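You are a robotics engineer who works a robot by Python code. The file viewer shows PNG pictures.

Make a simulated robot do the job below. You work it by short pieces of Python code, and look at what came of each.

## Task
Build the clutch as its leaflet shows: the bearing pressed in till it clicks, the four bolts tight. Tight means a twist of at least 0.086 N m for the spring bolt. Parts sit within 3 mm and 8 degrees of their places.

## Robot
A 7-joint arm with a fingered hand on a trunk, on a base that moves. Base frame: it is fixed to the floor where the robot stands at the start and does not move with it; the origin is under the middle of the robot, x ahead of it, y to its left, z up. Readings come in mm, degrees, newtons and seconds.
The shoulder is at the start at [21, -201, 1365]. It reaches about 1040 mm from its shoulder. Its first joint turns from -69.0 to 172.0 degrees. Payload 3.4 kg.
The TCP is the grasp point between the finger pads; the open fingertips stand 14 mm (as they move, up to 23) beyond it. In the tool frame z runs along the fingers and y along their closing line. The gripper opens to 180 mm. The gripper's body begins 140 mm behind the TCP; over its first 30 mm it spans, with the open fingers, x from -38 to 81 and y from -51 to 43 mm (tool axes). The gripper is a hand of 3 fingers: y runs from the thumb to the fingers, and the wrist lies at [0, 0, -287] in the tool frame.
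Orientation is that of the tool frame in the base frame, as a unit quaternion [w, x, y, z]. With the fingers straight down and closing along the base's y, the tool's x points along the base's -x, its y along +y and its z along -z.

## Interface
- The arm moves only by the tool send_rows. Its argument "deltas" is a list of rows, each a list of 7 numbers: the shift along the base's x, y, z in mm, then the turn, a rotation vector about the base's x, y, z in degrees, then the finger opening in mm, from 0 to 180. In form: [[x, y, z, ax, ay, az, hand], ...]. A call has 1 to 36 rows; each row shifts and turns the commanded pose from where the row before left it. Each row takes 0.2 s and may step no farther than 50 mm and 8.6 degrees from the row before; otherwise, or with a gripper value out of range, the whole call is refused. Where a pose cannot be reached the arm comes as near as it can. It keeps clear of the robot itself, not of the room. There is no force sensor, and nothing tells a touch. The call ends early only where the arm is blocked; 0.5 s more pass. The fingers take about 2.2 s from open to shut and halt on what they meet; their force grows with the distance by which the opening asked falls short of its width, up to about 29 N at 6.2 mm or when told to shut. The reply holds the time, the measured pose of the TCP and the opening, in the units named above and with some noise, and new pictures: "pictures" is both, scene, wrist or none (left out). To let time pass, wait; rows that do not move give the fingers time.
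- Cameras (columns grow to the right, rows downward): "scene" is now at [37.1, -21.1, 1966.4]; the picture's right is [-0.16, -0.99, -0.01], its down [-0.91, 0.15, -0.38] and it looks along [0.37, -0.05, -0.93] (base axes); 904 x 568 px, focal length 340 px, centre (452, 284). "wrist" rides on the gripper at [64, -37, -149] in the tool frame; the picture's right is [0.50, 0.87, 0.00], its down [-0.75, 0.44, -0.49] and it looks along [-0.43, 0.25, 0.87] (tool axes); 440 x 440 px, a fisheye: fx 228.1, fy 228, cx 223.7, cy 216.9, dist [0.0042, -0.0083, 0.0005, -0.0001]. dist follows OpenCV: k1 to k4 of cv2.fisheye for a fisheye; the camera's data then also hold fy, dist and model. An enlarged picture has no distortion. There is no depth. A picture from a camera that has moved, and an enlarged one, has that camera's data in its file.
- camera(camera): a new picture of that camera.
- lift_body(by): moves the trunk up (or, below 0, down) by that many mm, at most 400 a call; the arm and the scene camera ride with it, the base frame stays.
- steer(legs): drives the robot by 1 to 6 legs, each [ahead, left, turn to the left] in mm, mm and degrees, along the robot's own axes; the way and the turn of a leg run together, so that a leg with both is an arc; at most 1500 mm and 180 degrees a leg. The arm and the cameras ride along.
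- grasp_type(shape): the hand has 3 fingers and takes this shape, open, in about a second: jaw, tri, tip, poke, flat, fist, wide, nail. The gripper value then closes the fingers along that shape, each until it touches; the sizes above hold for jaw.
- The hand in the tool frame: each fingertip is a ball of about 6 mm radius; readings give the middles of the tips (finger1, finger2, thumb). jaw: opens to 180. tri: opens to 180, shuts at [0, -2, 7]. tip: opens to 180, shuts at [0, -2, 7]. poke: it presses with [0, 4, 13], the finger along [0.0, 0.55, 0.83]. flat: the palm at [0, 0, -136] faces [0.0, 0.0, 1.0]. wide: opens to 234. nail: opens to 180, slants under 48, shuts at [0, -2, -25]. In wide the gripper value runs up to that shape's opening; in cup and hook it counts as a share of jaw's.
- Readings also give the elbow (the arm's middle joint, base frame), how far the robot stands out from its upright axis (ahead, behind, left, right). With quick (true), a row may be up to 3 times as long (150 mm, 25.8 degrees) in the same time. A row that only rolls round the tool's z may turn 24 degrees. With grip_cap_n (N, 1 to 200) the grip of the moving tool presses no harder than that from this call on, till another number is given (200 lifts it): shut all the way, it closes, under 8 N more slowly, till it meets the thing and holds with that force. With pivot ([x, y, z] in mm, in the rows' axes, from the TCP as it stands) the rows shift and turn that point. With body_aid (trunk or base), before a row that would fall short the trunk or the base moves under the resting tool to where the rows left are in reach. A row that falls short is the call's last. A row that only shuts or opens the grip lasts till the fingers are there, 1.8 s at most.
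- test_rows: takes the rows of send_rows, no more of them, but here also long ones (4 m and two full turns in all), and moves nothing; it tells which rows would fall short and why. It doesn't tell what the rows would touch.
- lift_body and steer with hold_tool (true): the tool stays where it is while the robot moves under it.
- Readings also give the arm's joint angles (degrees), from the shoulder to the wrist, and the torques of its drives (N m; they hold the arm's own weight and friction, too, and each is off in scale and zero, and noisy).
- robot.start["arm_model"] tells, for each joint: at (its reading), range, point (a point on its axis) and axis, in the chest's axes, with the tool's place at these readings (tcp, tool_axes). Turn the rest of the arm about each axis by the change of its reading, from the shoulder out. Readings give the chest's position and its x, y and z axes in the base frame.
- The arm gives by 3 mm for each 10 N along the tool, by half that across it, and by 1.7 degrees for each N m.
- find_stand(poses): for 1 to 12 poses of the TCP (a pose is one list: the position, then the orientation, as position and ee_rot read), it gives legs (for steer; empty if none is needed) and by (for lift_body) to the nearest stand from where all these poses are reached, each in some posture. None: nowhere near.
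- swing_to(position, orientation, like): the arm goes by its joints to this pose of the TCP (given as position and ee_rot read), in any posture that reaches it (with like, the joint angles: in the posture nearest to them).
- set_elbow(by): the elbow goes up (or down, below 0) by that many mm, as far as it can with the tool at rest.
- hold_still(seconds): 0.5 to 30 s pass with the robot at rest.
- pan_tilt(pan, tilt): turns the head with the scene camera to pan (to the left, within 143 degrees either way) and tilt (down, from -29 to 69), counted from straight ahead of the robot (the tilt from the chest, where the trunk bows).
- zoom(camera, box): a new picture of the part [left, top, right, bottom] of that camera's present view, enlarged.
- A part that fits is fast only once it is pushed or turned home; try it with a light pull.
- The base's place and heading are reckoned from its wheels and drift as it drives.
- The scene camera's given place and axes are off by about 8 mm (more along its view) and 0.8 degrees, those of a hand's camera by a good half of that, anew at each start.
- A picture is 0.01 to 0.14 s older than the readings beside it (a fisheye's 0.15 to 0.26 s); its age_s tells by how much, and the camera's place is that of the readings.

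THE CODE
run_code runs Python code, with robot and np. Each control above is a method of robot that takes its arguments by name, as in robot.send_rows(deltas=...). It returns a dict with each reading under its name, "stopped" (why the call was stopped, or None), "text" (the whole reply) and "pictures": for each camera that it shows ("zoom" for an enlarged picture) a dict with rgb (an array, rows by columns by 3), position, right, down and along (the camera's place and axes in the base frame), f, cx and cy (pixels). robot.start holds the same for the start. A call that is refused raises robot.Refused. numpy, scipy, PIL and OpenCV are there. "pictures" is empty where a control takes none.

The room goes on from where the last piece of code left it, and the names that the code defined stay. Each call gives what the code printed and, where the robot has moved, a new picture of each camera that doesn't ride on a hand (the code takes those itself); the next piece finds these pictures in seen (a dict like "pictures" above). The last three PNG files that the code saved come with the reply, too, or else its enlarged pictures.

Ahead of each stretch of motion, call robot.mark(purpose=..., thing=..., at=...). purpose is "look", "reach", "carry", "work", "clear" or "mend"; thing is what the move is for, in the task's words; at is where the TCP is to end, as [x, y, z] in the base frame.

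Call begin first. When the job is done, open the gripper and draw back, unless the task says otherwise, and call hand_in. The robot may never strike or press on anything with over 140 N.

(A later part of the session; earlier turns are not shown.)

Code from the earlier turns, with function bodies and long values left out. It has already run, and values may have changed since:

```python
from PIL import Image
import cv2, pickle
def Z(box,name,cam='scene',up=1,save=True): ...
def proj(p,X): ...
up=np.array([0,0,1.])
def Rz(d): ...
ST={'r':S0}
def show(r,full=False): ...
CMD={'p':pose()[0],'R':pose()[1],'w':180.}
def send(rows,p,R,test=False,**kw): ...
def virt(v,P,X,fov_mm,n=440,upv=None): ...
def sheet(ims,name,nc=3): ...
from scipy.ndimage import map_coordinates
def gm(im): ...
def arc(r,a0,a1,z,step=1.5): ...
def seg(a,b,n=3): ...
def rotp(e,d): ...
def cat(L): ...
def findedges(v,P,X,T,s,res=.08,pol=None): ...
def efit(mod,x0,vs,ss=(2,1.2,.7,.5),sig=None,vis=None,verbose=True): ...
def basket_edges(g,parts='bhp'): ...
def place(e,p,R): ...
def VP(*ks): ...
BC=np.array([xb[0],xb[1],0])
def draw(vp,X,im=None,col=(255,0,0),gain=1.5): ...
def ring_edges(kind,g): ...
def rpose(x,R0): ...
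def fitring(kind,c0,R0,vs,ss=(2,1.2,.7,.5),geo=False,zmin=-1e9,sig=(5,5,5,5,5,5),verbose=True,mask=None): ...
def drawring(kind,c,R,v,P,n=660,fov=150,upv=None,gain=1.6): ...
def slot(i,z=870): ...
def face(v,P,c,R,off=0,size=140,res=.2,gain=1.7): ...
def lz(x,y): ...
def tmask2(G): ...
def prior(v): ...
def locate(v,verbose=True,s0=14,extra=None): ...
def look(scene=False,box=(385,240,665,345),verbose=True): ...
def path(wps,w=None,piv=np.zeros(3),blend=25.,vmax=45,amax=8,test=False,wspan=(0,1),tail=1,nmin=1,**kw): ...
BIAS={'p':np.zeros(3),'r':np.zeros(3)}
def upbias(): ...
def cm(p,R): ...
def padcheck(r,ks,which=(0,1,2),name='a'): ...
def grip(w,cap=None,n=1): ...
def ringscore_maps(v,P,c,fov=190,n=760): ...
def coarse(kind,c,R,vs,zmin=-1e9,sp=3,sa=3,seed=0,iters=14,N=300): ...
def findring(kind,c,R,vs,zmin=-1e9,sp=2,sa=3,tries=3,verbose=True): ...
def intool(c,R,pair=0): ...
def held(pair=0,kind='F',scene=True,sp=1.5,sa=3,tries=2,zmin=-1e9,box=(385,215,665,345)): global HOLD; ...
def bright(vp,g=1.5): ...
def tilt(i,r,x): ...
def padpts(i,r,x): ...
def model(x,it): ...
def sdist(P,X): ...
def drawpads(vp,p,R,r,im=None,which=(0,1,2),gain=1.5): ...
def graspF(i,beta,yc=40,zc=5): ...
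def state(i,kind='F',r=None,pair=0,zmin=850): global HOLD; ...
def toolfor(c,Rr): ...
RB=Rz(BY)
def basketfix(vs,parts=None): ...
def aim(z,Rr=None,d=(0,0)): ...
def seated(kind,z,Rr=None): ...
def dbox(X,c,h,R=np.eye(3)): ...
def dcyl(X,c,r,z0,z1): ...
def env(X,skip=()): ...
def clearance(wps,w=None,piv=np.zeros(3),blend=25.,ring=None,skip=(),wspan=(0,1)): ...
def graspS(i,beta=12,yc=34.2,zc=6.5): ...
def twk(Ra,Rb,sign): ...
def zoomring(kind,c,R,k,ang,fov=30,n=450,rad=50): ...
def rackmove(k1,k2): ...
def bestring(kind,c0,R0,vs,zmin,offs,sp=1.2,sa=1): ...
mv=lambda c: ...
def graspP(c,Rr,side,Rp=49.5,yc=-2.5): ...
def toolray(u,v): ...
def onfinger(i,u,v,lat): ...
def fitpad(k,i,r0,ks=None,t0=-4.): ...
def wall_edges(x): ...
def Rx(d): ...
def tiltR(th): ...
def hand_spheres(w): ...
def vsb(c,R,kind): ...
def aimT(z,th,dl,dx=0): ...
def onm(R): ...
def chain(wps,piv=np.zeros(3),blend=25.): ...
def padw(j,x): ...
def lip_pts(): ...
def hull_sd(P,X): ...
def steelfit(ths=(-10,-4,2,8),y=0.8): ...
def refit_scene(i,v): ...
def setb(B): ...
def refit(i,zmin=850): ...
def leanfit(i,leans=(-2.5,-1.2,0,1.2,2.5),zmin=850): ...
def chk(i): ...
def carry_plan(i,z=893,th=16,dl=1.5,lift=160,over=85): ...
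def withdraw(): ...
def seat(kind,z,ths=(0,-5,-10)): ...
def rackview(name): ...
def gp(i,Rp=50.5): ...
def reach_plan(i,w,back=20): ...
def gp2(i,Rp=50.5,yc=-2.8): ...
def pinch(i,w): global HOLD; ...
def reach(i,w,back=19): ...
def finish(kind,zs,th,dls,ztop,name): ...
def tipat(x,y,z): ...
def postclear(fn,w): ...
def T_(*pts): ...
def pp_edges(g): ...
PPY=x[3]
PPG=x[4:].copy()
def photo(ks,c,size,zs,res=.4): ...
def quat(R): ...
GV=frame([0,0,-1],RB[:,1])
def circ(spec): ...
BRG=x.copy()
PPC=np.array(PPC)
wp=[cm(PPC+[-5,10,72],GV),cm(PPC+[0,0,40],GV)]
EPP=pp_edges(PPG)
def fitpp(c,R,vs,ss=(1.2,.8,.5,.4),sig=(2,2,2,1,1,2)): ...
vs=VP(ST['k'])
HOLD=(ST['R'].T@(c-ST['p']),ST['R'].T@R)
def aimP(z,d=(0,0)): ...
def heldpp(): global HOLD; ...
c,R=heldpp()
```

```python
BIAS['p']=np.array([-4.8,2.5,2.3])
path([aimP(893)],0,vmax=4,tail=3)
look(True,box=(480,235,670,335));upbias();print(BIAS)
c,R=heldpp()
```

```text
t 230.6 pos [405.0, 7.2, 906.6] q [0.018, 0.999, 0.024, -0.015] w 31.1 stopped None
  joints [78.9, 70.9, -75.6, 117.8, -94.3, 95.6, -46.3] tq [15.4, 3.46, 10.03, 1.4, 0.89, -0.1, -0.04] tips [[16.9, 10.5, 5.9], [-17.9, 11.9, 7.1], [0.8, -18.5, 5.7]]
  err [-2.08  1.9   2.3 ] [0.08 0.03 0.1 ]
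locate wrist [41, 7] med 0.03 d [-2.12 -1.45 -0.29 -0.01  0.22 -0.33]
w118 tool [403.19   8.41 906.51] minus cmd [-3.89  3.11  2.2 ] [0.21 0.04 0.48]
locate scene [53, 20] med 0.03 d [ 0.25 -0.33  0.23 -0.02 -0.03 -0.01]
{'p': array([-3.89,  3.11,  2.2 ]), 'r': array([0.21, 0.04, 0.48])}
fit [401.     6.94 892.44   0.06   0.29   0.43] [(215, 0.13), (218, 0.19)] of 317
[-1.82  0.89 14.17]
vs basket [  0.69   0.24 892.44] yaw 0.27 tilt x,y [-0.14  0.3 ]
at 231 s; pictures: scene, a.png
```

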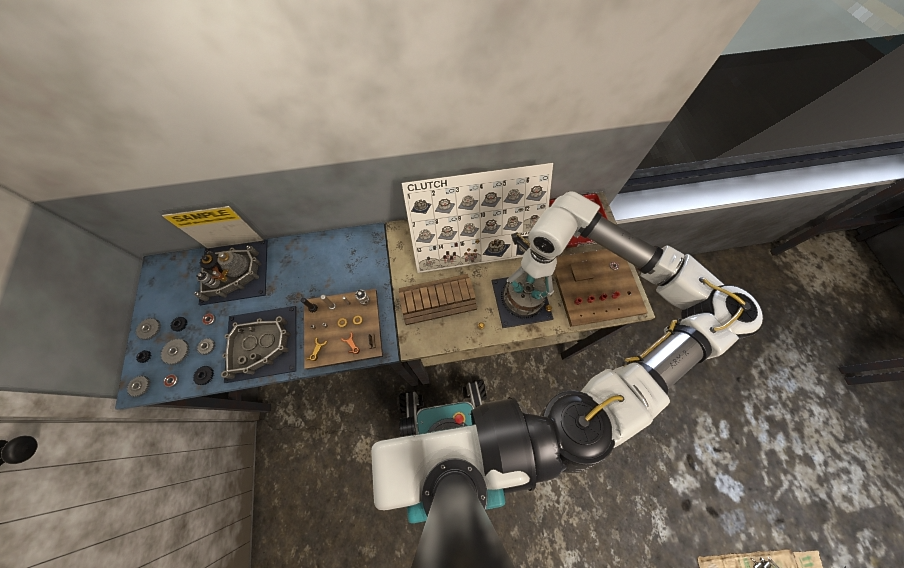

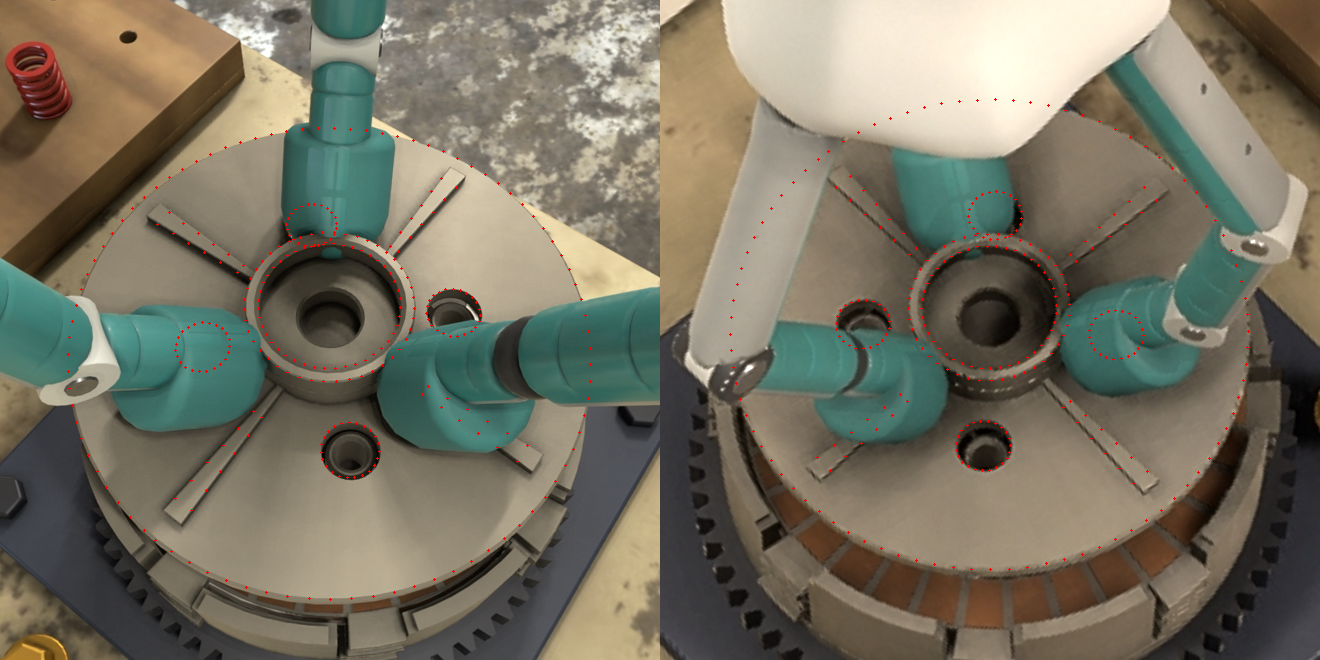

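```python
BIAS['p']=np.array([-4.1,2.9,2.2])
path([aimP(890.5),aimP(885.3)],0,vmax=4,blend=1,tail=3)
look(True,box=(480,235,670,335));upbias();print(BIAS)
c,R=heldpp()
```

```text
t 231.9 pos [402.6, 8.1, 899.5] q [0.018, 0.999, 0.023, -0.014] w 31.1 stopped None
  joints [78.1, 70.9, -75.9, 117.9, -95.0, 94.8, -46.3] tq [14.44, 3.34, 9.72, 1.55, 0.95, 0.0, -0.03] tips [[16.9, 10.5, 5.9], [-17.9, 11.9, 7.1], [0.8, -18.5, 5.7]]
  err [-3.94  2.89  2.32] [-0.06  0.2   0.26]
locate wrist [42, 6] med 0.04 d [-1.37 -0.1  -1.2   0.01  0.25 -0.37]
w119 tool [402.83   8.4  899.22] minus cmd [-3.71  3.19  2.04] [0.05 0.25 0.77]
locate scene [53, 18] med 0.03 d [ 0.23 -0.64  0.29 -0.04 -0.03 -0.01]
{'p': array([-3.71,  3.19,  2.04]), 'r': array([0.05, 0.25, 0.77])}
fit [400.79   7.1  885.22  -0.3    0.09   0.19] [(196, 0.1), (211, 0.17)] of 317
[-1.69  0.71 14.09]
vs basket [  0.48   0.41 885.22] yaw 0.48 tilt x,y [-0.46  0.31]
at 232 s; pictures: scene, a.png
```

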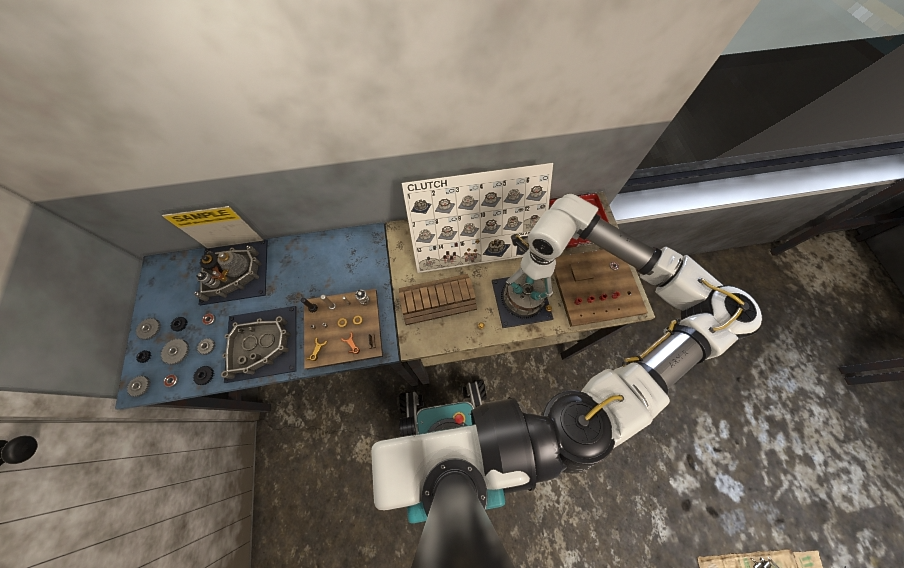

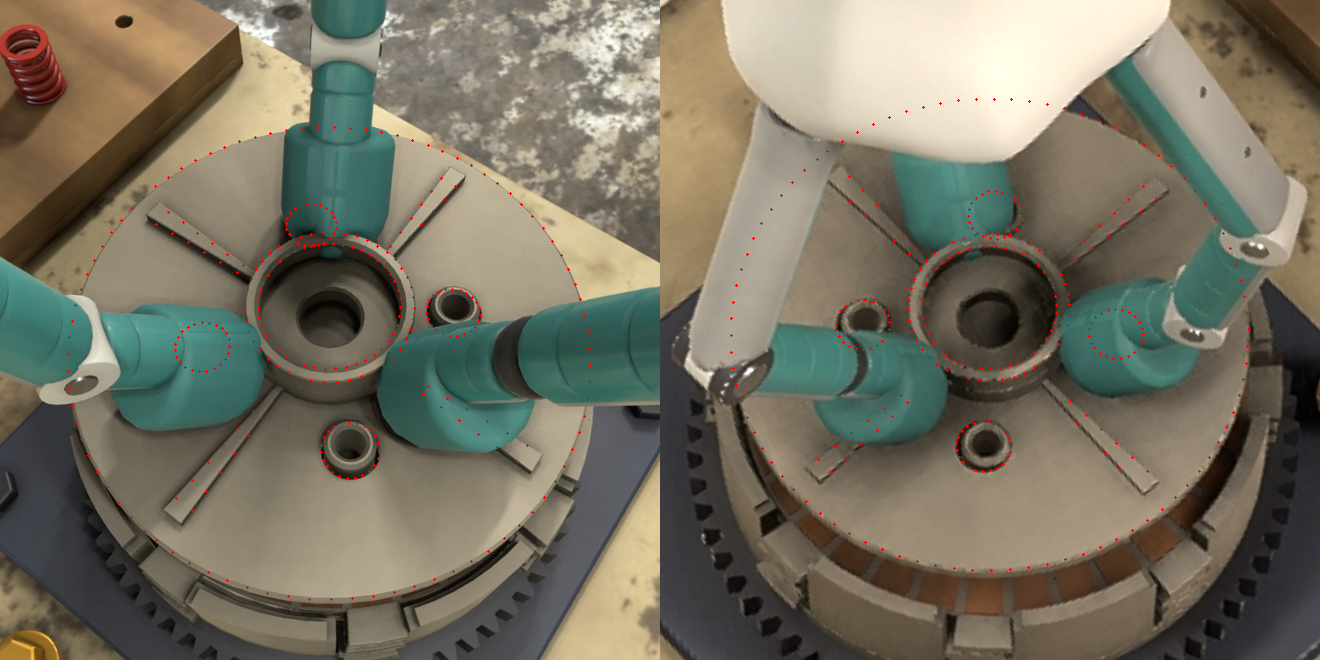

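```python
robot.mark(purpose='clear',thing='pressure plate',at=[403,8,912])
send([[0,0,0,0,0,0,42]],CMD['p'],CMD['R'])
path([(CMD['p']+[0,0,12],None)],42,tail=3)
look(True,box=(480,235,670,335))
vs=VP(ST['k'],ST['ks']);c,R=fitpp(BC+[0,0,866],RB,vs,ss=(2,1.5,1,.7,.5,.4));vsb(c,R,'F');PPS=(c,R)
sheet([draw(virt(*v,c,140,660,up),place(EPP,c,R)[0],gain=1.4) for v in vs],'a',2)
```

```text
t 233.2 pos [403.2, 8.4, 899.7] q [0.017, 0.999, 0.023, -0.015] w 40.9 stopped None
  joints [78.2, 70.9, -75.9, 117.8, -94.9, 94.8, -46.3] tq [14.13, 4.6, 8.86, 1.27, 0.74, 0.53, -0.03] tips [[21.4, 13.7, 6.4], [-21.5, 13.2, 5.0], [0.1, -24.6, 6.1]]
  err [-3.34  3.19  2.52] [0.05 0.32 0.26]
t 234.4 pos [403.1, 7.8, 910.9] q [0.018, 0.999, 0.024, -0.015] w 42.5 stopped None
  joints [79.0, 71.0, -75.1, 118.0, -93.9, 96.1, -46.3] tq [14.96, 3.14, 9.82, 0.82, 0.86, -0.07, -0.05] tips [[23.5, 14.5, 6.8], [-24.0, 14.0, 7.8], [-0.7, -27.2, 7.6]]
  err [-3.44  2.59  1.72] [-0.06  0.32  0.37]
locate wrist [42, 7] med 0.03 d [-1.47  0.1  -0.39 -0.02  0.18 -0.33]
w120 tool [402.22   8.16 910.84] minus cmd [-4.31  2.95  1.66] [0.02 0.31 0.77]
locate scene [53, 21] med 0.03 d [ 0.17 -0.39  0.23 -0.03 -0.03 -0.01]
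fit [399.93   6.34 866.2    0.17  -0.21  -0.04] [(244, 0.16), (254, 0.14)] of 317
vs basket [ -0.4   -0.33 866.2 ] yaw -0.04 tilt x,y [ 0.17 -0.21]
at 234 s; pictures: scene, a.png
```

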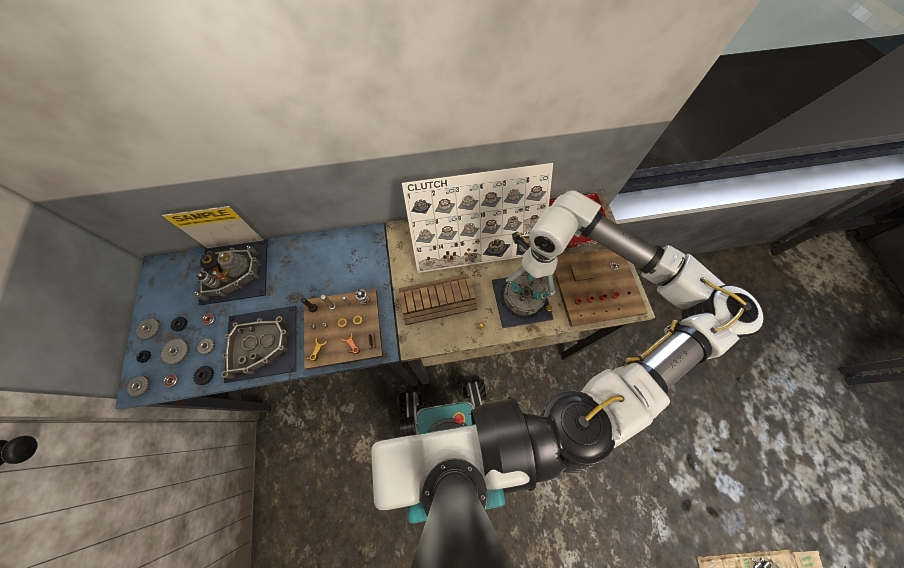

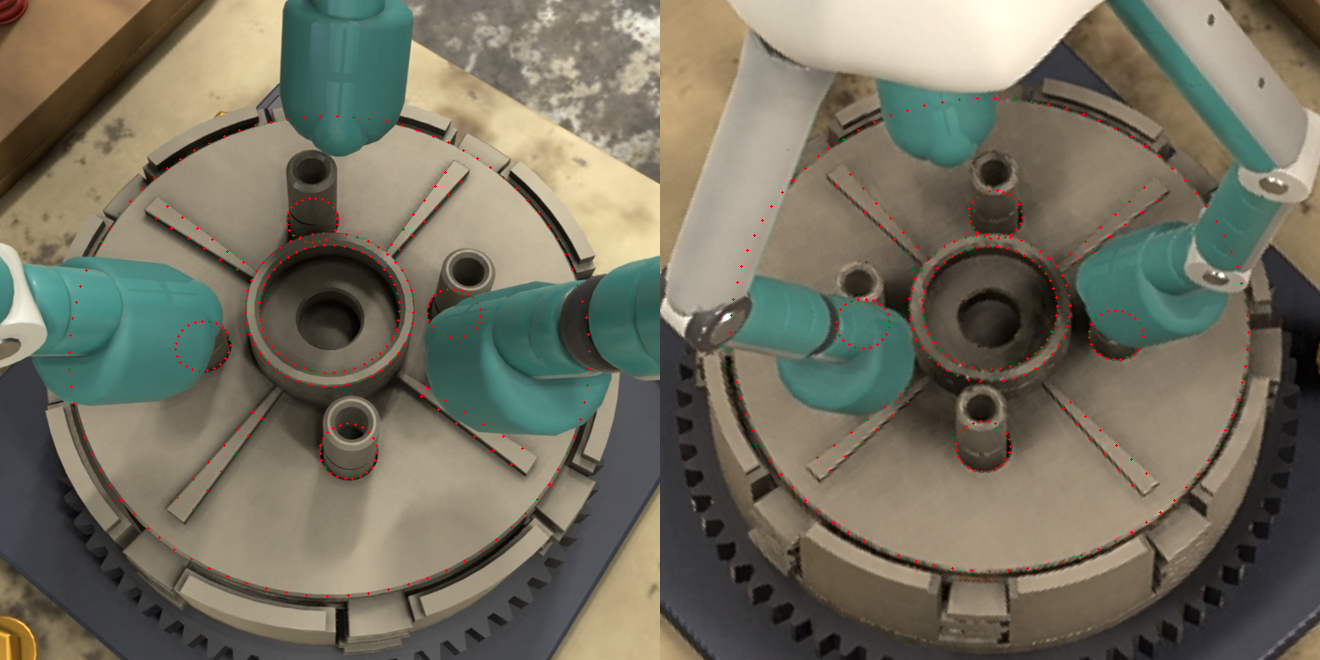

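```python
BRC=np.array(BRG[:3]);setb(dict(p=np.array([-2.2,3.2,2.0]),r=np.array([.25,0,.5])))
def atb(z,y0=11.2): return cm(np.r_[(BRC-GV@[0,y0,0])[:2],z],GV)
robot.mark(purpose='reach',thing='bearing',at=[462.,-296.,832.])
wp=[(CMD['p']+[5,-45,12],None),atb(885),atb(850)]
path(wp,46,blend=25,tail=3)
look(True,box=(480,235,670,335));upbias();print(BIAS,ST['r']['elbow'])
EB=circ([(BRG[3],0),(BRG[4],0)]);EB2=circ([(BRG[3],0),(BRG[4],0),(14,-.7),(6.1,-.5)])
def fitb(c,R,vs,ss=(1.2,.8,.5,.4),sig=(2,2,2,.3,.3,.01),E=None):
    E=EB if E is None else E
    x=efit(lambda x:place(E,*rpose(x,R)),[*c,0,0,0],vs,ss,sig);return rpose(x,R)
vs=VP(ST['k'],ST['ks']);c,R=fitb(BRC,np.eye(3),vs[:1],sig=(2,2,1,.01,.01,.01));print(c,ST['R'].T@(c-ST['p']))
sheet([draw(virt(*v,c,80,660,up),place(EB2,c,R)[0],gain=1.3) for v in vs],'a',2)
```

```text
t 236.9 pos [461.5, -296.9, 850.4] q [0.003, 1.0, 0.006, -0.001] w 45.9 stopped None
  joints [72.8, 84.2, -77.9, 77.8, -90.8, 81.4, -97.0] tq [11.61, 8.37, 9.99, 0.7, 0.78, -0.19, 0.0] tips [[24.5, 14.4, 6.4], [-25.7, 13.2, 7.1], [-0.1, -29.8, 7.3]]
  err [-2.75  2.68  2.4 ] [-0.09  0.11 -0.09]
locate wrist [6, 0] med 0.11 d [-0.13 -1.7  -2.36  0.02  0.09 -0.17]
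w121 tool [ 461.84 -295.99  850.86] minus cmd [-2.4   3.59  2.86] [ 0.06 -0.08  0.18]
locate scene [80, 31] med 0.03 d [-0.27  0.07  0.44 -0.   -0.01 -0.02]
{'p': array([-2.4 ,  3.59,  2.86]), 'r': array([ 0.06, -0.08,  0.18])} [107.7, -286.4, 1195.2]
fit [ 462.31 -307.43  827.16   -0.      0.     -0.  ] [(88, 0.04)] of 88
[ 462.31 -307.43  827.16] [ 0.24 11.36 23.73]
at 237 s; pictures: scene, a.png
```

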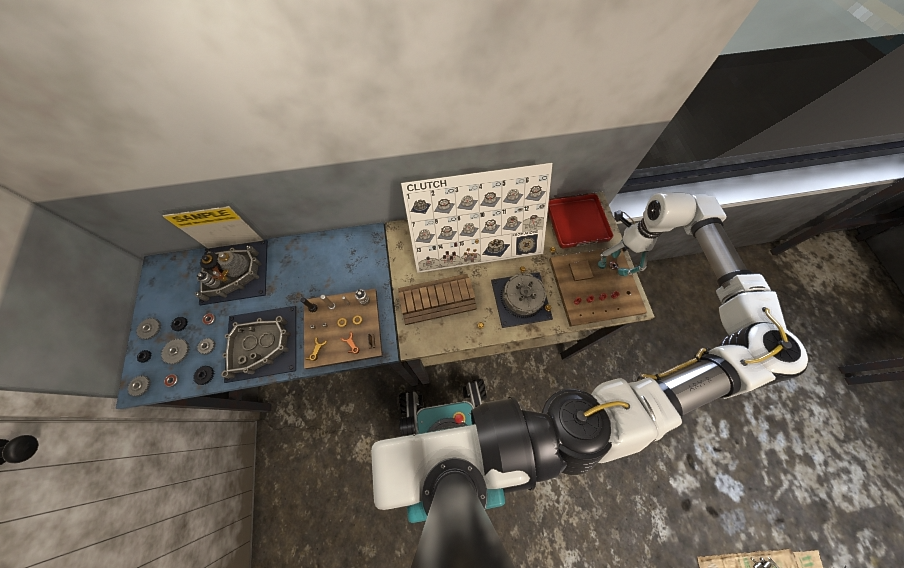

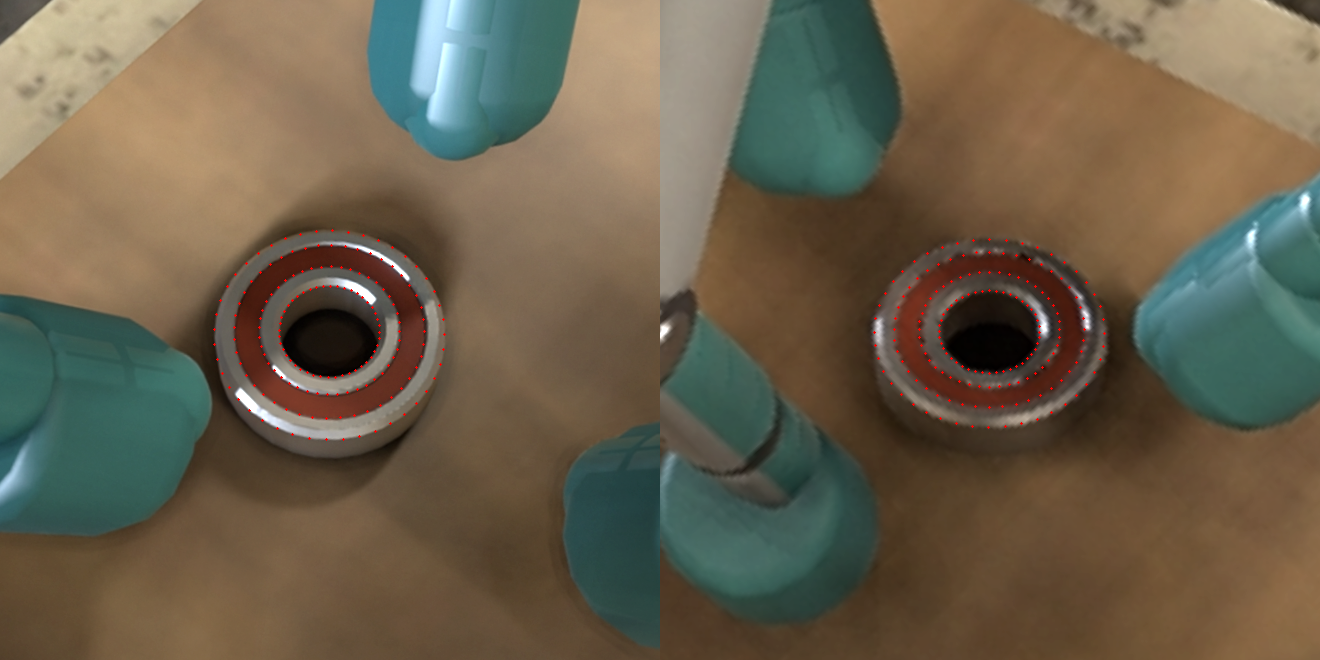

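```python
path([(CMD['p']+[.2,-.1,-19.2],None)],46,vmax=8,tail=3)
look(False)
def relb(c0,R0=np.eye(3),sig=(2,2,1.5,.01,.01,.01),E=None):
    vs=VP(ST['k']);c,R=fitb(c0,R0,vs,sig=sig,E=E);h=ST['R'].T@(c-ST['p']);print(c,'in tool',h,'tilt',np.degrees(R[:2,2]))
    sheet([draw(virt(*v,c,80,660,up),place(EB2,c,R)[0],gain=1.3) for v in vs],'a',1);return c,R
c,R=relb(BRC)
```

```text
t 238.8 pos [461.4, -298.3, 834.8] q [0.002, 1.0, 0.006, 0.002] w 45.6 stopped None
  joints [71.2, 83.4, -78.4, 76.7, -90.5, 79.1, -97.4] tq [8.49, 6.87, 7.22, 0.66, 0.55, -0.54, -0.04] tips [[24.5, 14.4, 6.4], [-26.5, 15.3, 6.7], [-0.1, -29.8, 7.3]]
  err [-3.05  1.38  6.  ] [ 0.02 -0.23 -0.09]
locate wrist [5, 0] med 0.08 d [ 0.98 -1.78 -0.99  0.06  0.16 -0.14]
w122 tool [ 463.39 -296.74  833.8 ] minus cmd [-1.06  2.95  5.  ] [ 0.1  -0.28  0.17]
fit [ 462.18 -307.88  826.84    0.     -0.     -0.  ] [(88, 0.04)] of 88
[ 462.18 -307.88  826.84] in tool [-1.42 11.1   6.99] tilt [-0. -0.]
at 239 s; pictures: scene, a.png
```

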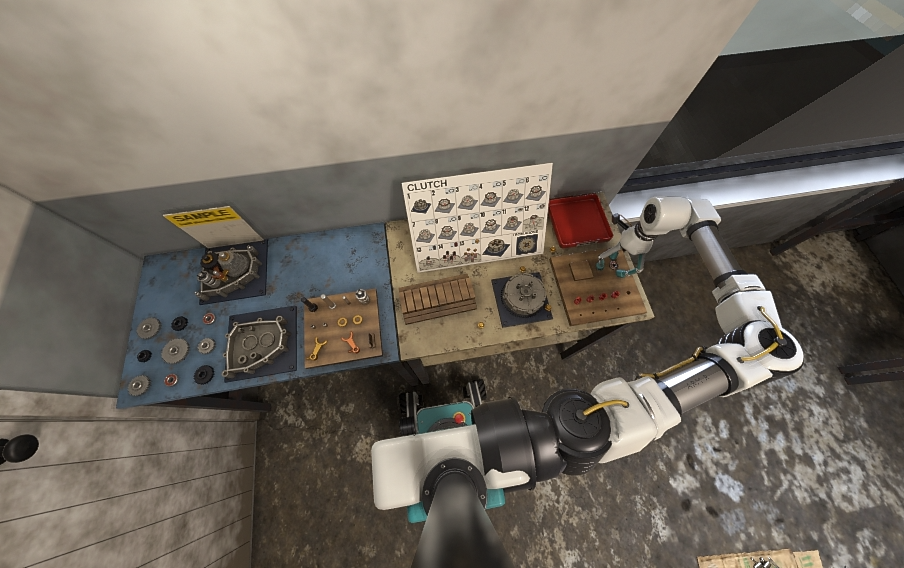

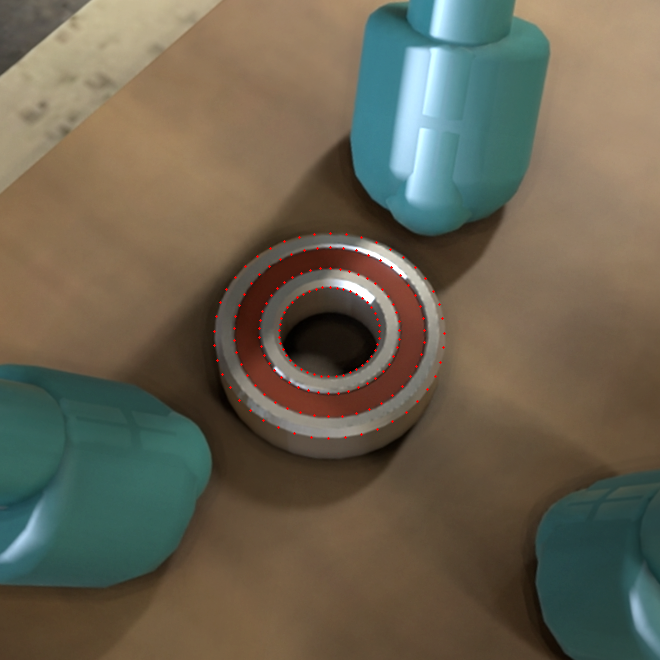

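```python
rows=[[-1.1,0,1.0,0,0,0,41],[0,0,0,0,0,0,28],[0,0,0,0,0,0,28],[0,0,0,0,0,0,28]]
r=send(rows,CMD['p']+[-1.1,0,1],CMD['R'],grip_cap_n=7.5)
look(False)
c,R=relb(ST['p']+ST['R']@[0,10.3,7],sig=(2,2,1.5,1,1,.01))
```

```text
t 239.7 pos [461.1, -297.5, 833.1] q [0.003, 1.0, 0.006, 0.002] w 31.4 stopped None
  joints [71.1, 83.6, -78.5, 77.0, -90.6, 78.9, -97.2] tq [10.91, 7.9, 8.76, 1.63, 0.96, 0.1, -0.02] tips [[18.3, 8.3, 6.1], [-19.3, 6.6, 5.2], [-0.3, -14.4, 4.1]]
  err [-2.25  2.18  3.3 ] [-0.09 -0.23 -0.09]
locate wrist [2, 0] med 0.09 d [ 0.68 -1.3  -0.27  0.02  0.09 -0.19]
w123 tool [ 463.06 -297.07  831.83] minus cmd [-0.29  2.61  2.03] [ 0.09 -0.25  0.06]
fit [ 463.92 -308.25  824.77    0.16   -0.12   -0.  ] [(57, 0.23)] of 88
[ 463.92 -308.25  824.77] in tool [ 0.67 11.16  7.09] tilt [-0.12 -0.16]
at 240 s; pictures: scene, a.png
```

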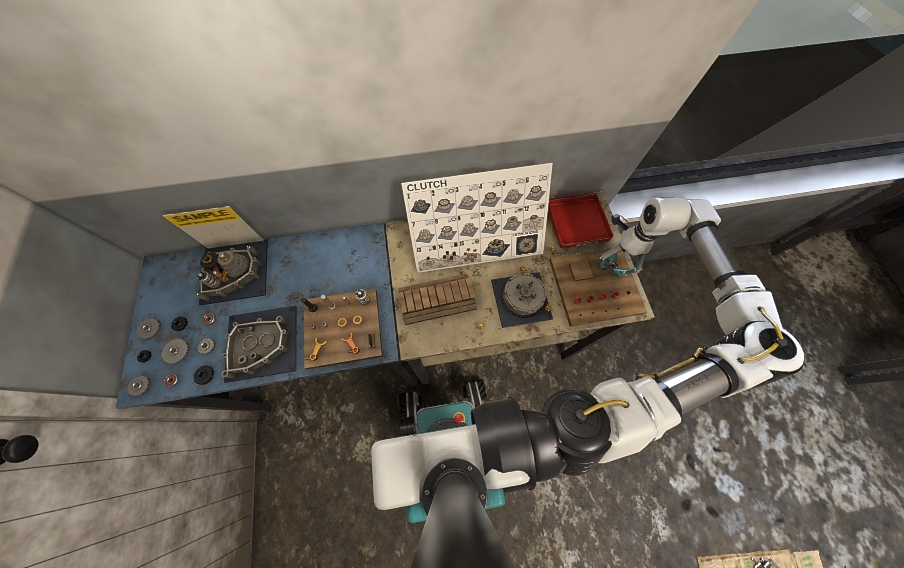

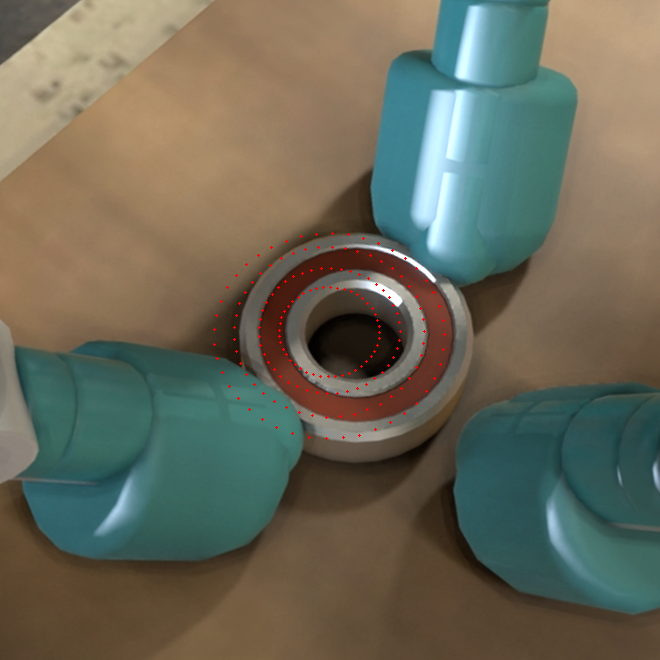

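```python
def redfit(v,P,c0,ro,ri,zfix=None,search=5):
    """coarse xy search of a two-circle model"""
    best=None;vp=virt(v,P,c0,60,400,up);g=cv2.GaussianBlur(vp['rgb'].astype(np.float32),(0,0),1.2);red=(g[...,0]-g[...,1])/(g.mean(-1)+10)
    A=arc((ro+ri)/2,0,350,0,10)[0];B=np.vstack([arc(ro+1,0,350,0,10)[0],arc(ri-1,0,350,0,10)[0]])
    for dx in np.arange(-search,search+.1,.4):
        for dy in np.arange(-search,search+.1,.4):
            c=c0+[dx,dy,0];a=proj(vp,A+c);b=proj(vp,B+c);s=np.clip(map_coordinates(red,a.T[::-1],order=1),0,1).mean()-np.clip(map_coordinates(red,b.T[::-1],order=1),0,1).mean()
            if best is None or s>best[0]: best=(s,c)
    return best[1]
c0=redfit(*VP(ST['k'])[0],ST['p']+ST['R']@[0,8,5],BRG[3],BRG[4])
c,R=relb(c0,sig=(2,2,2,2,2,.01))
r=robot.camera(camera='wrist');print(r['fingertips'],r['clock'])
```

```text
fit [ 462.75 -305.03  826.85   -0.04   -0.19   -0.  ] [(85, 0.05)] of 88
[ 462.75 -305.03  826.85] in tool [-0.45  7.93  5.  ] tilt [-0.19  0.04]
Traceback (most recent call last):
  File "code168", line 12, in <module>
    r=robot.camera(camera='wrist');print(r['fingertips'],r['clock'])
                                         ~^^^^^^^^^^^^^^
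KeyError: 'fingertips'
at 240 s; pictures: a.png
```

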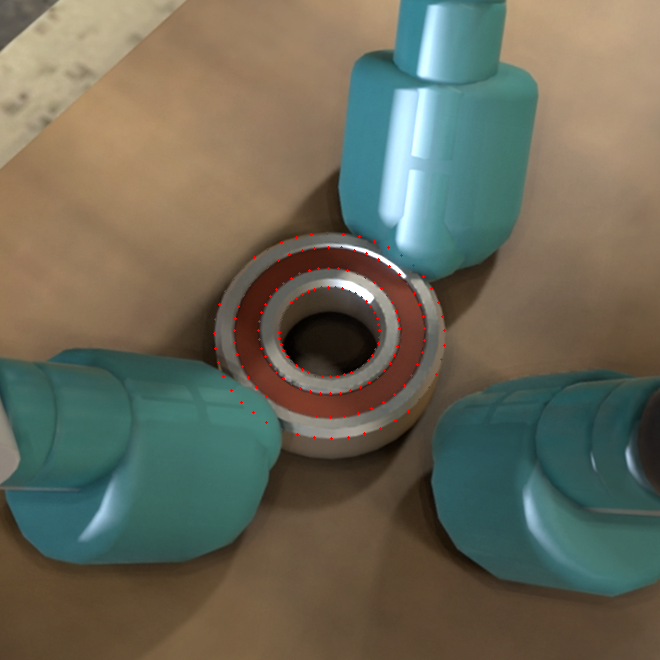

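```python
robot.mark(purpose='carry',thing='bearing',at=[400.,16.,892.])
path([(CMD['p']+[0,0,28],None)],28,vmax=9,tail=2)
look(False)
c0=redfit(*VP(ST['k'])[0],ST['p']+ST['R']@[0,8,6],BRG[3],BRG[4])
c,R=relb(c0,sig=(2,2,2,3,3,.01))
```

```text
t 241.2 pos [461.4, -297.0, 858.7] q [0.002, 1.0, 0.006, 0.001] w 30.9 stopped None
  joints [72.8, 84.5, -76.6, 78.2, -91.0, 82.6, -96.8] tq [12.68, 7.55, 10.72, 1.03, 0.82, -0.03, -0.02] tips [[16.7, 6.6, 6.9], [-18.3, 6.8, 6.1], [-0.3, -14.4, 4.1]]
  err [-1.95  2.68  0.9 ] [ 0.02 -0.12 -0.09]
locate wrist [5, 0] med 0.05 d [ 0.54 -2.6  -0.57  0.16  0.11 -0.19]
w124 tool [ 462.19 -295.58  859.22] minus cmd [-1.16  4.11  1.42] [ 0.19 -0.22  0.07]
fit [ 461.19 -302.19  852.77    0.74   -2.67   -0.  ] [(83, 0.04)] of 88
[ 461.19 -302.19  852.77] in tool [-1.13  6.59  6.46] tilt [-2.67 -0.74]
at 241 s; pictures: scene, a.png
```

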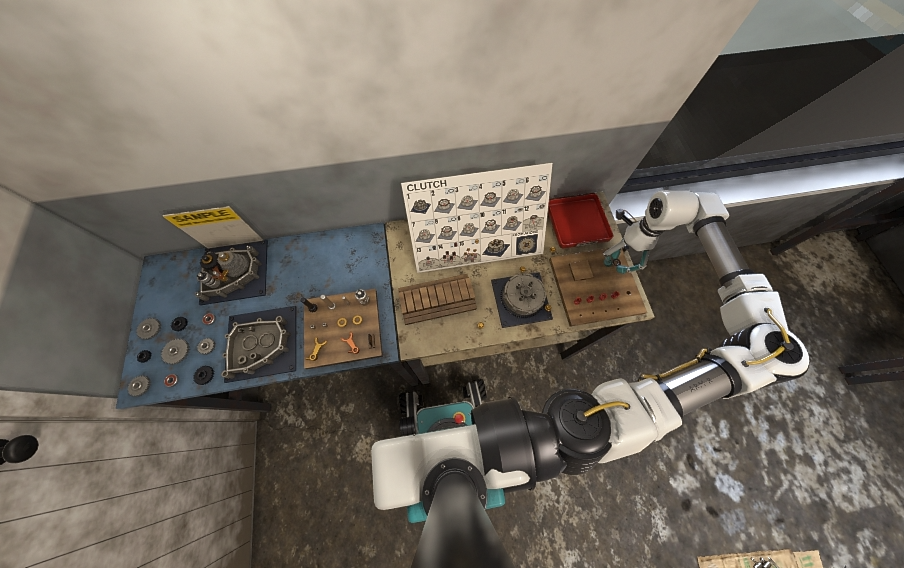

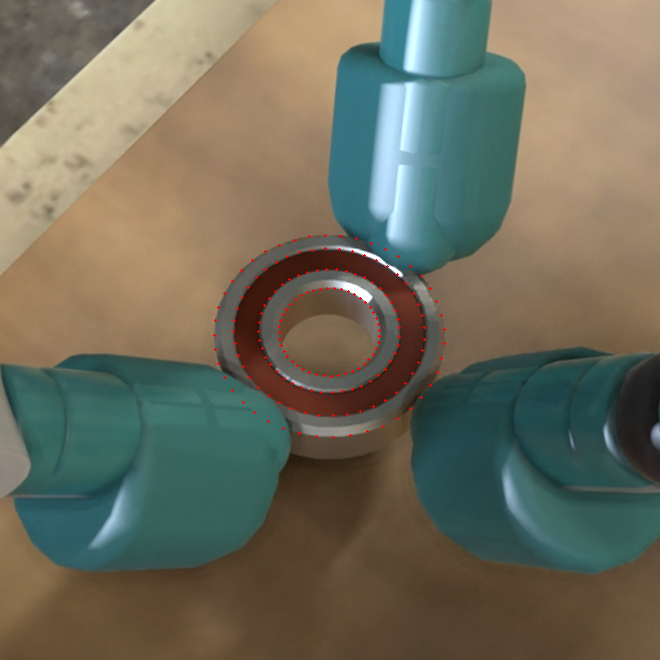

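```python
HOLD=(ST['R'].T@(c-ST['p']),ST['R'].T@R)
BO=np.r_[PPS[0][:2],0];setb(dict(p=np.array([-4.2,2.8,2.1]),r=np.array([.2,.1,.6])))
def aimB(z,d=(0,0),G=None):
    G=GV if G is None else G
    return cm(BO+[d[0],d[1],z]-G@HOLD[0],G)
path([(CMD['p']+[-5,40,50],None),aimB(915),aimB(894)],28,blend=20,vmax=35,tail=3)
look(True,box=(480,235,670,335));upbias();print(BIAS)
def heldb(sig=(2,2,2,3,3,.01)):
    global HOLD
    vs=VP(ST['k'],ST['ks']);c0=redfit(*vs[0],ST['p']+ST['R']@HOLD[0],BRG[3],BRG[4],search=3)
    c,R=fitb(c0,ST['R']@HOLD[1],vs,sig=sig);HOLD=(ST['R'].T@(c-ST['p']),ST['R'].T@R);print('in tool',HOLD[0],'vs boss',c-BO,'tilt',np.degrees(R[:2,2]))
    X=np.vstack([place(EB2,c,R)[0],arc(14,0,350,-7.5,10)[0]@R.T+c]);Y=circ([(16.93,877.55),(14.17,877.55)])[0]+BO
    sheet([draw(vp,Y,draw(vp,X,gain=1.5),col=(0,255,0)) for vp in [virt(*v,c-[0,0,6],70,660,up) for v in vs]],'a',2);return c,R
c,R=heldb()
```

```text
t 244.3 pos [401.8, 13.1, 900.7] q [0.002, 1.0, 0.006, 0.0] w 27.7 stopped None
  joints [76.4, 72.2, -74.3, 119.4, -95.1, 92.4, -44.1] tq [13.69, 4.74, 9.61, 1.14, 0.88, -0.21, -0.08] tips [[16.9, 9.7, 6.9], [-17.6, 10.1, 9.0], [-0.1, -20.1, 6.7]]
  err [-3.31  2.95  2.34] [-0.03  0.1   0.01]
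locate wrist [43, 7] med 0.02 d [-1.9  -0.51 -1.91  0.01  0.21 -0.3 ]
w125 tool [401.3   14.65 901.05] minus cmd [-3.81  4.5   2.69] [-0.05  0.08  0.38]
locate scene [57, 18] med 0.03 d [ 0.93 -1.04  0.09 -0.06 -0.07 -0.  ]
{'p': array([-3.81,  4.5 ,  2.69]), 'r': array([-0.05,  0.08,  0.38])}
fit [401.87   5.42 894.69   0.99   0.38  -0.  ] [(44, 0.19), (43, 0.22)] of 88
in tool [0.4  9.21 6.4 ] vs boss [  1.94  -0.92 894.69] tilt [-2.08 -1.54]
at 244 s; pictures: scene, a.png
```

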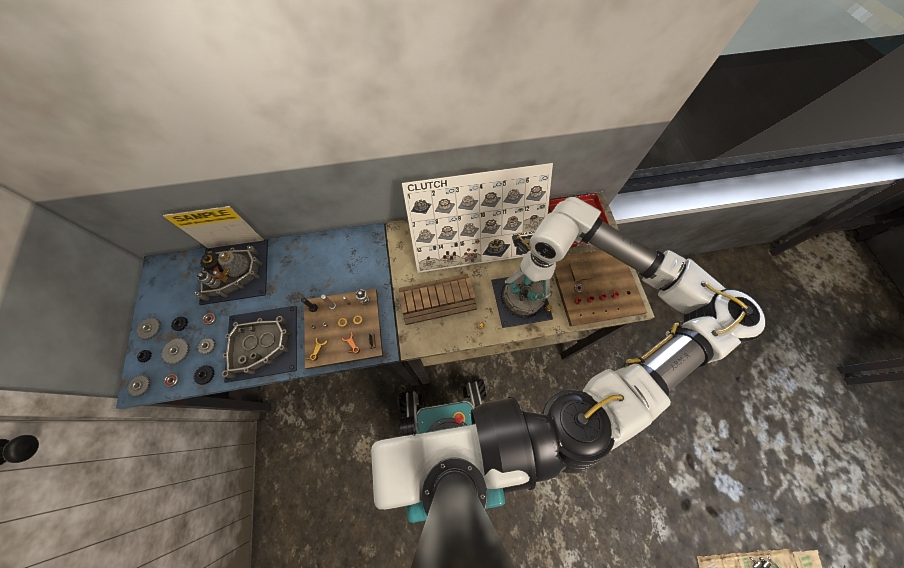

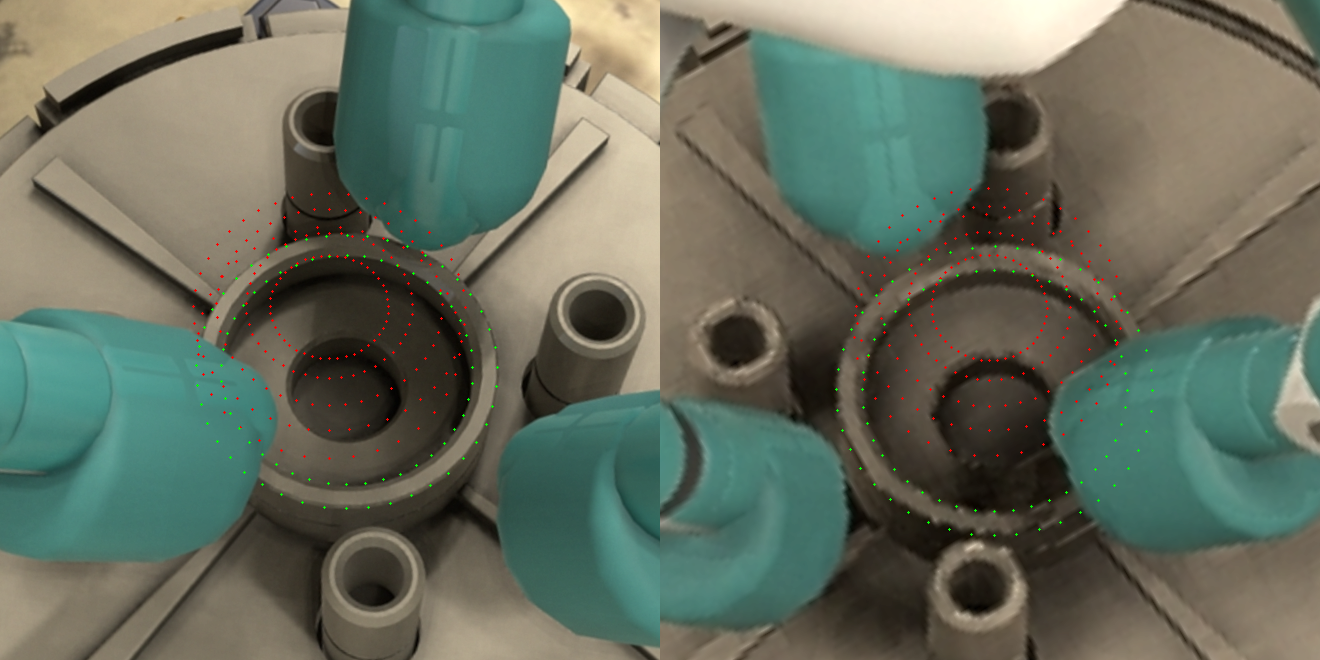

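```python
p=Z([555,262,635,312],'b1',save=False);Image.fromarray(p['rgb']).save('a.png')
v=VP(ST['ks'])[0]
sheet([bright(virt(*v,[410,-170,825],110,660,up),1.4),bright(virt(*VP(ST['k'])[0],[410,-170,825],130,660,up),1.4)],'b',2)
```

```text
at 244 s; pictures: a.png, b.png
```

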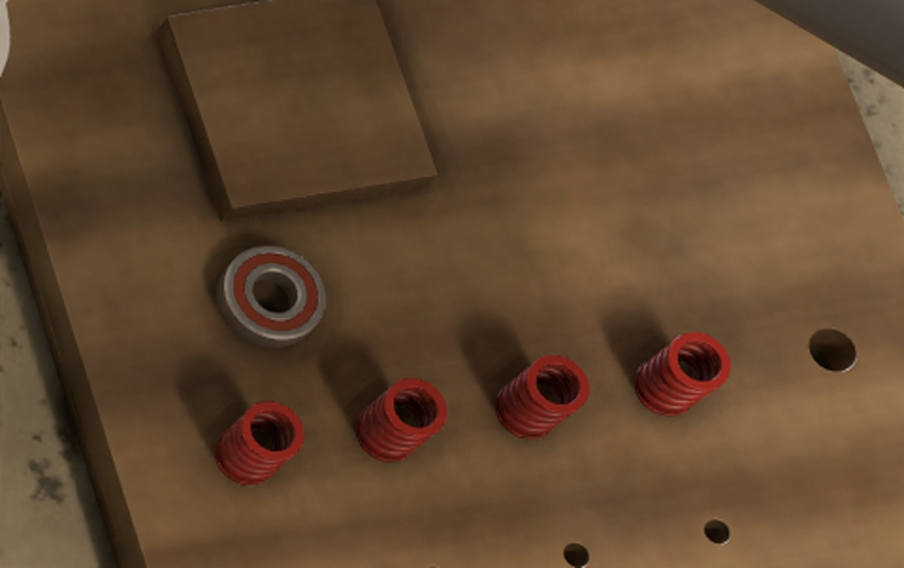

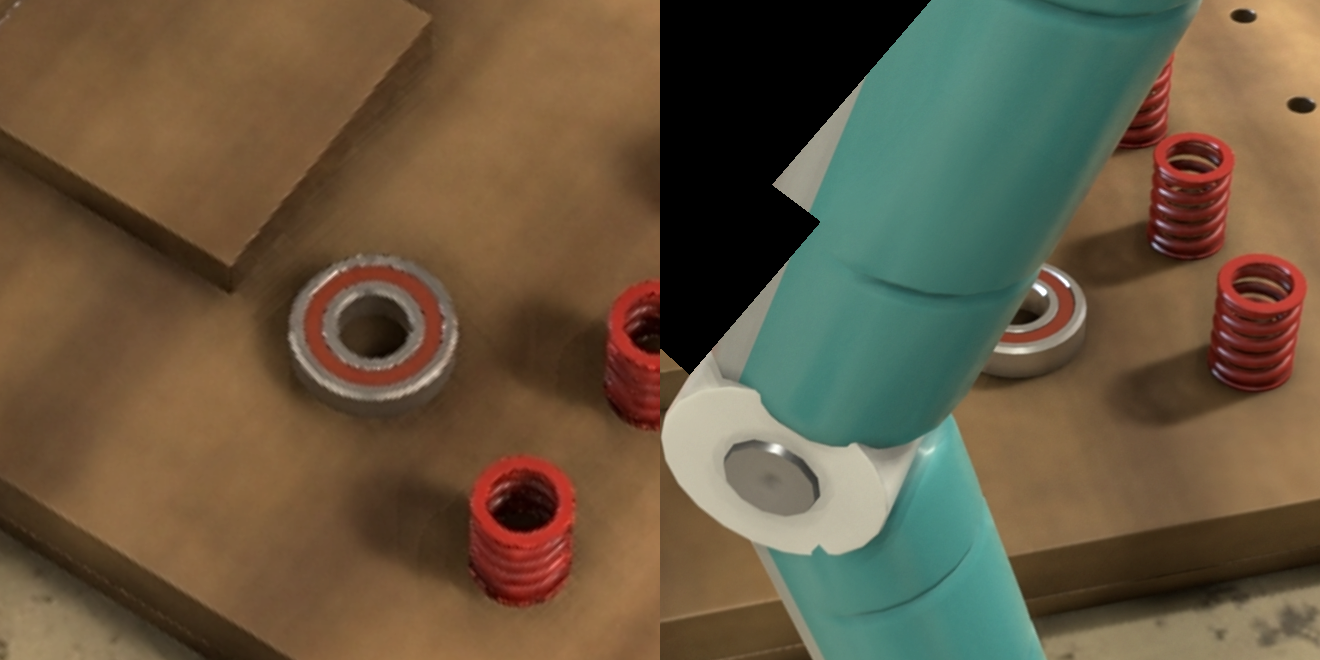

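```python
v=VP(ST['ks'])[0]
c0=redfit(*v,np.array([403,-173,827.]),BRG[3],BRG[4],search=8)
c,R=fitb(c0,np.eye(3),[v],sig=(2,2,.01,.01,.01,.01));BRC=c.copy();print(BRC)
robot.mark(purpose='mend',thing='bearing',at=[float(BRC[0]),float(BRC[1]),890.])
setb(dict(p=np.array([-2.5,3.2,2.2]),r=np.array([.2,0,.4])))
path([(CMD['p']+[0,-3,22],None),cm(np.r_[BRC[0],BRC[1]+8,895],GV)],60,blend=12,wspan=(.2,1),tail=0)
r=robot.grasp_type(shape='nail');show(r);print(r['text'][:400])
```

```text
fit [ 403.98 -174.1   827.      0.     -0.      0.  ] [(88, 0.1)] of 88
[ 403.98 -174.1   827.  ]
t 246.1 pos [404.0, -167.0, 895.5] q [0.001, 1.0, 0.006, 0.0] w 58.9 stopped None
  joints [71.4, 89.8, -72.2, 105.5, -91.6, 86.2, -74.7] tq [9.65, 7.84, 10.33, 1.09, 0.75, -0.1, 0.02] tips [[32.3, 18.2, 7.2], [-31.7, 17.4, 8.4], [0.6, -36.3, 6.9]]
  err [-2.48  2.3   2.7 ] [ 0.09 -0.   -0.19]
t 247.0 pos [404.1, -167.2, 895.0] q [0.002, 1.0, 0.006, 0.001] w 178.5 stopped None
  joints [71.4, 89.7, -72.3, 105.6, -91.7, 86.2, -74.6] tq [9.5, 7.1, 10.32, 0.71, 0.9, -0.14, -0.06] tips [[83.0, 48.7, 6.9], [-83.8, 48.6, 7.1], [0.3, -95.6, 7.6]]
clock: 247.0
position: [404.1, -167.2, 895.0]
ee_rot: [0.002, 1.0, 0.006, 0.001]
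width: 178.5
shape: nail
fingertips: [[83.0, 48.7, 6.9], [-83.8, 48.6, 7.1], [0.3, -95.6, 7.6]]
joint angles: [71.4, 89.7, -72.3, 105.6, -91.7, 86.2, -74.6]
joint torques: [9.5, 7.1, 10.32, 0.71, 0.9, -0.14, -0.06]
elbow: [75.3, -290.7, 1213.4]
trunk travel left (down, up): [-321.0, 222.0]
robot x, y, heading: [0.4, 2
at 247 s; pictures: scene
```

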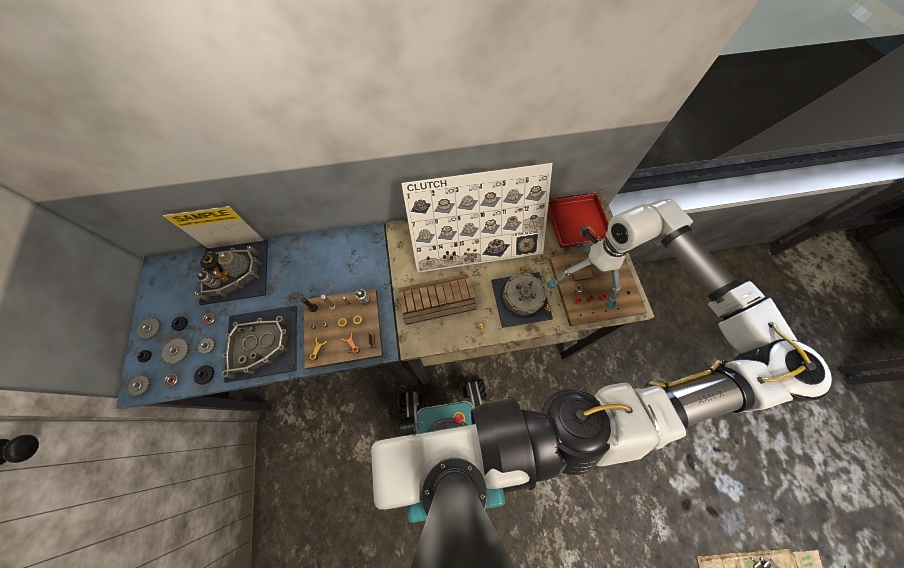

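```python
CMD['w']=180
rows=[[0,-1,-4,0,0,0,w] for w in (150,120,90,65,48,42)]+[[0,0,0,0,0,0,42]]*3
r=send(rows,CMD['p']+[0,-6,-24],CMD['R'])
look(True,box=(480,235,670,335))
vs=VP(ST['k'],ST['ks'])
sheet([bright(virt(*v,ST['p']+[0,0,25],170,660,up),1.4) for v in vs],'a',2)
```

```text
t 249.5 pos [403.0, -173.3, 871.1] q [0.002, 1.0, 0.006, 0.0] w 40.7 stopped None
  joints [69.2, 89.8, -73.7, 104.4, -92.6, 82.6, -75.7] tq [9.85, 8.19, 10.26, 1.17, 0.85, -0.09, -0.03] tips [[22.8, 13.4, -24.2], [-22.9, 13.8, -24.6], [0.5, -26.4, -25.2]]
  err [-3.48  2.    2.3 ] [-0.03 -0.   -0.19]
locate wrist [14, 0] med 0.09 d [ 0.18 -1.07  0.34  0.27  0.13 -0.18]
w126 tool [ 403.52 -172.56  871.43] minus cmd [-2.96  2.74  2.63] [ 0.16 -0.28  0.01]
locate scene [83, 31] med 0.03 d [-0.2  -0.18  0.32 -0.02 -0.01 -0.01]
at 249 s; pictures: scene, a.png
```

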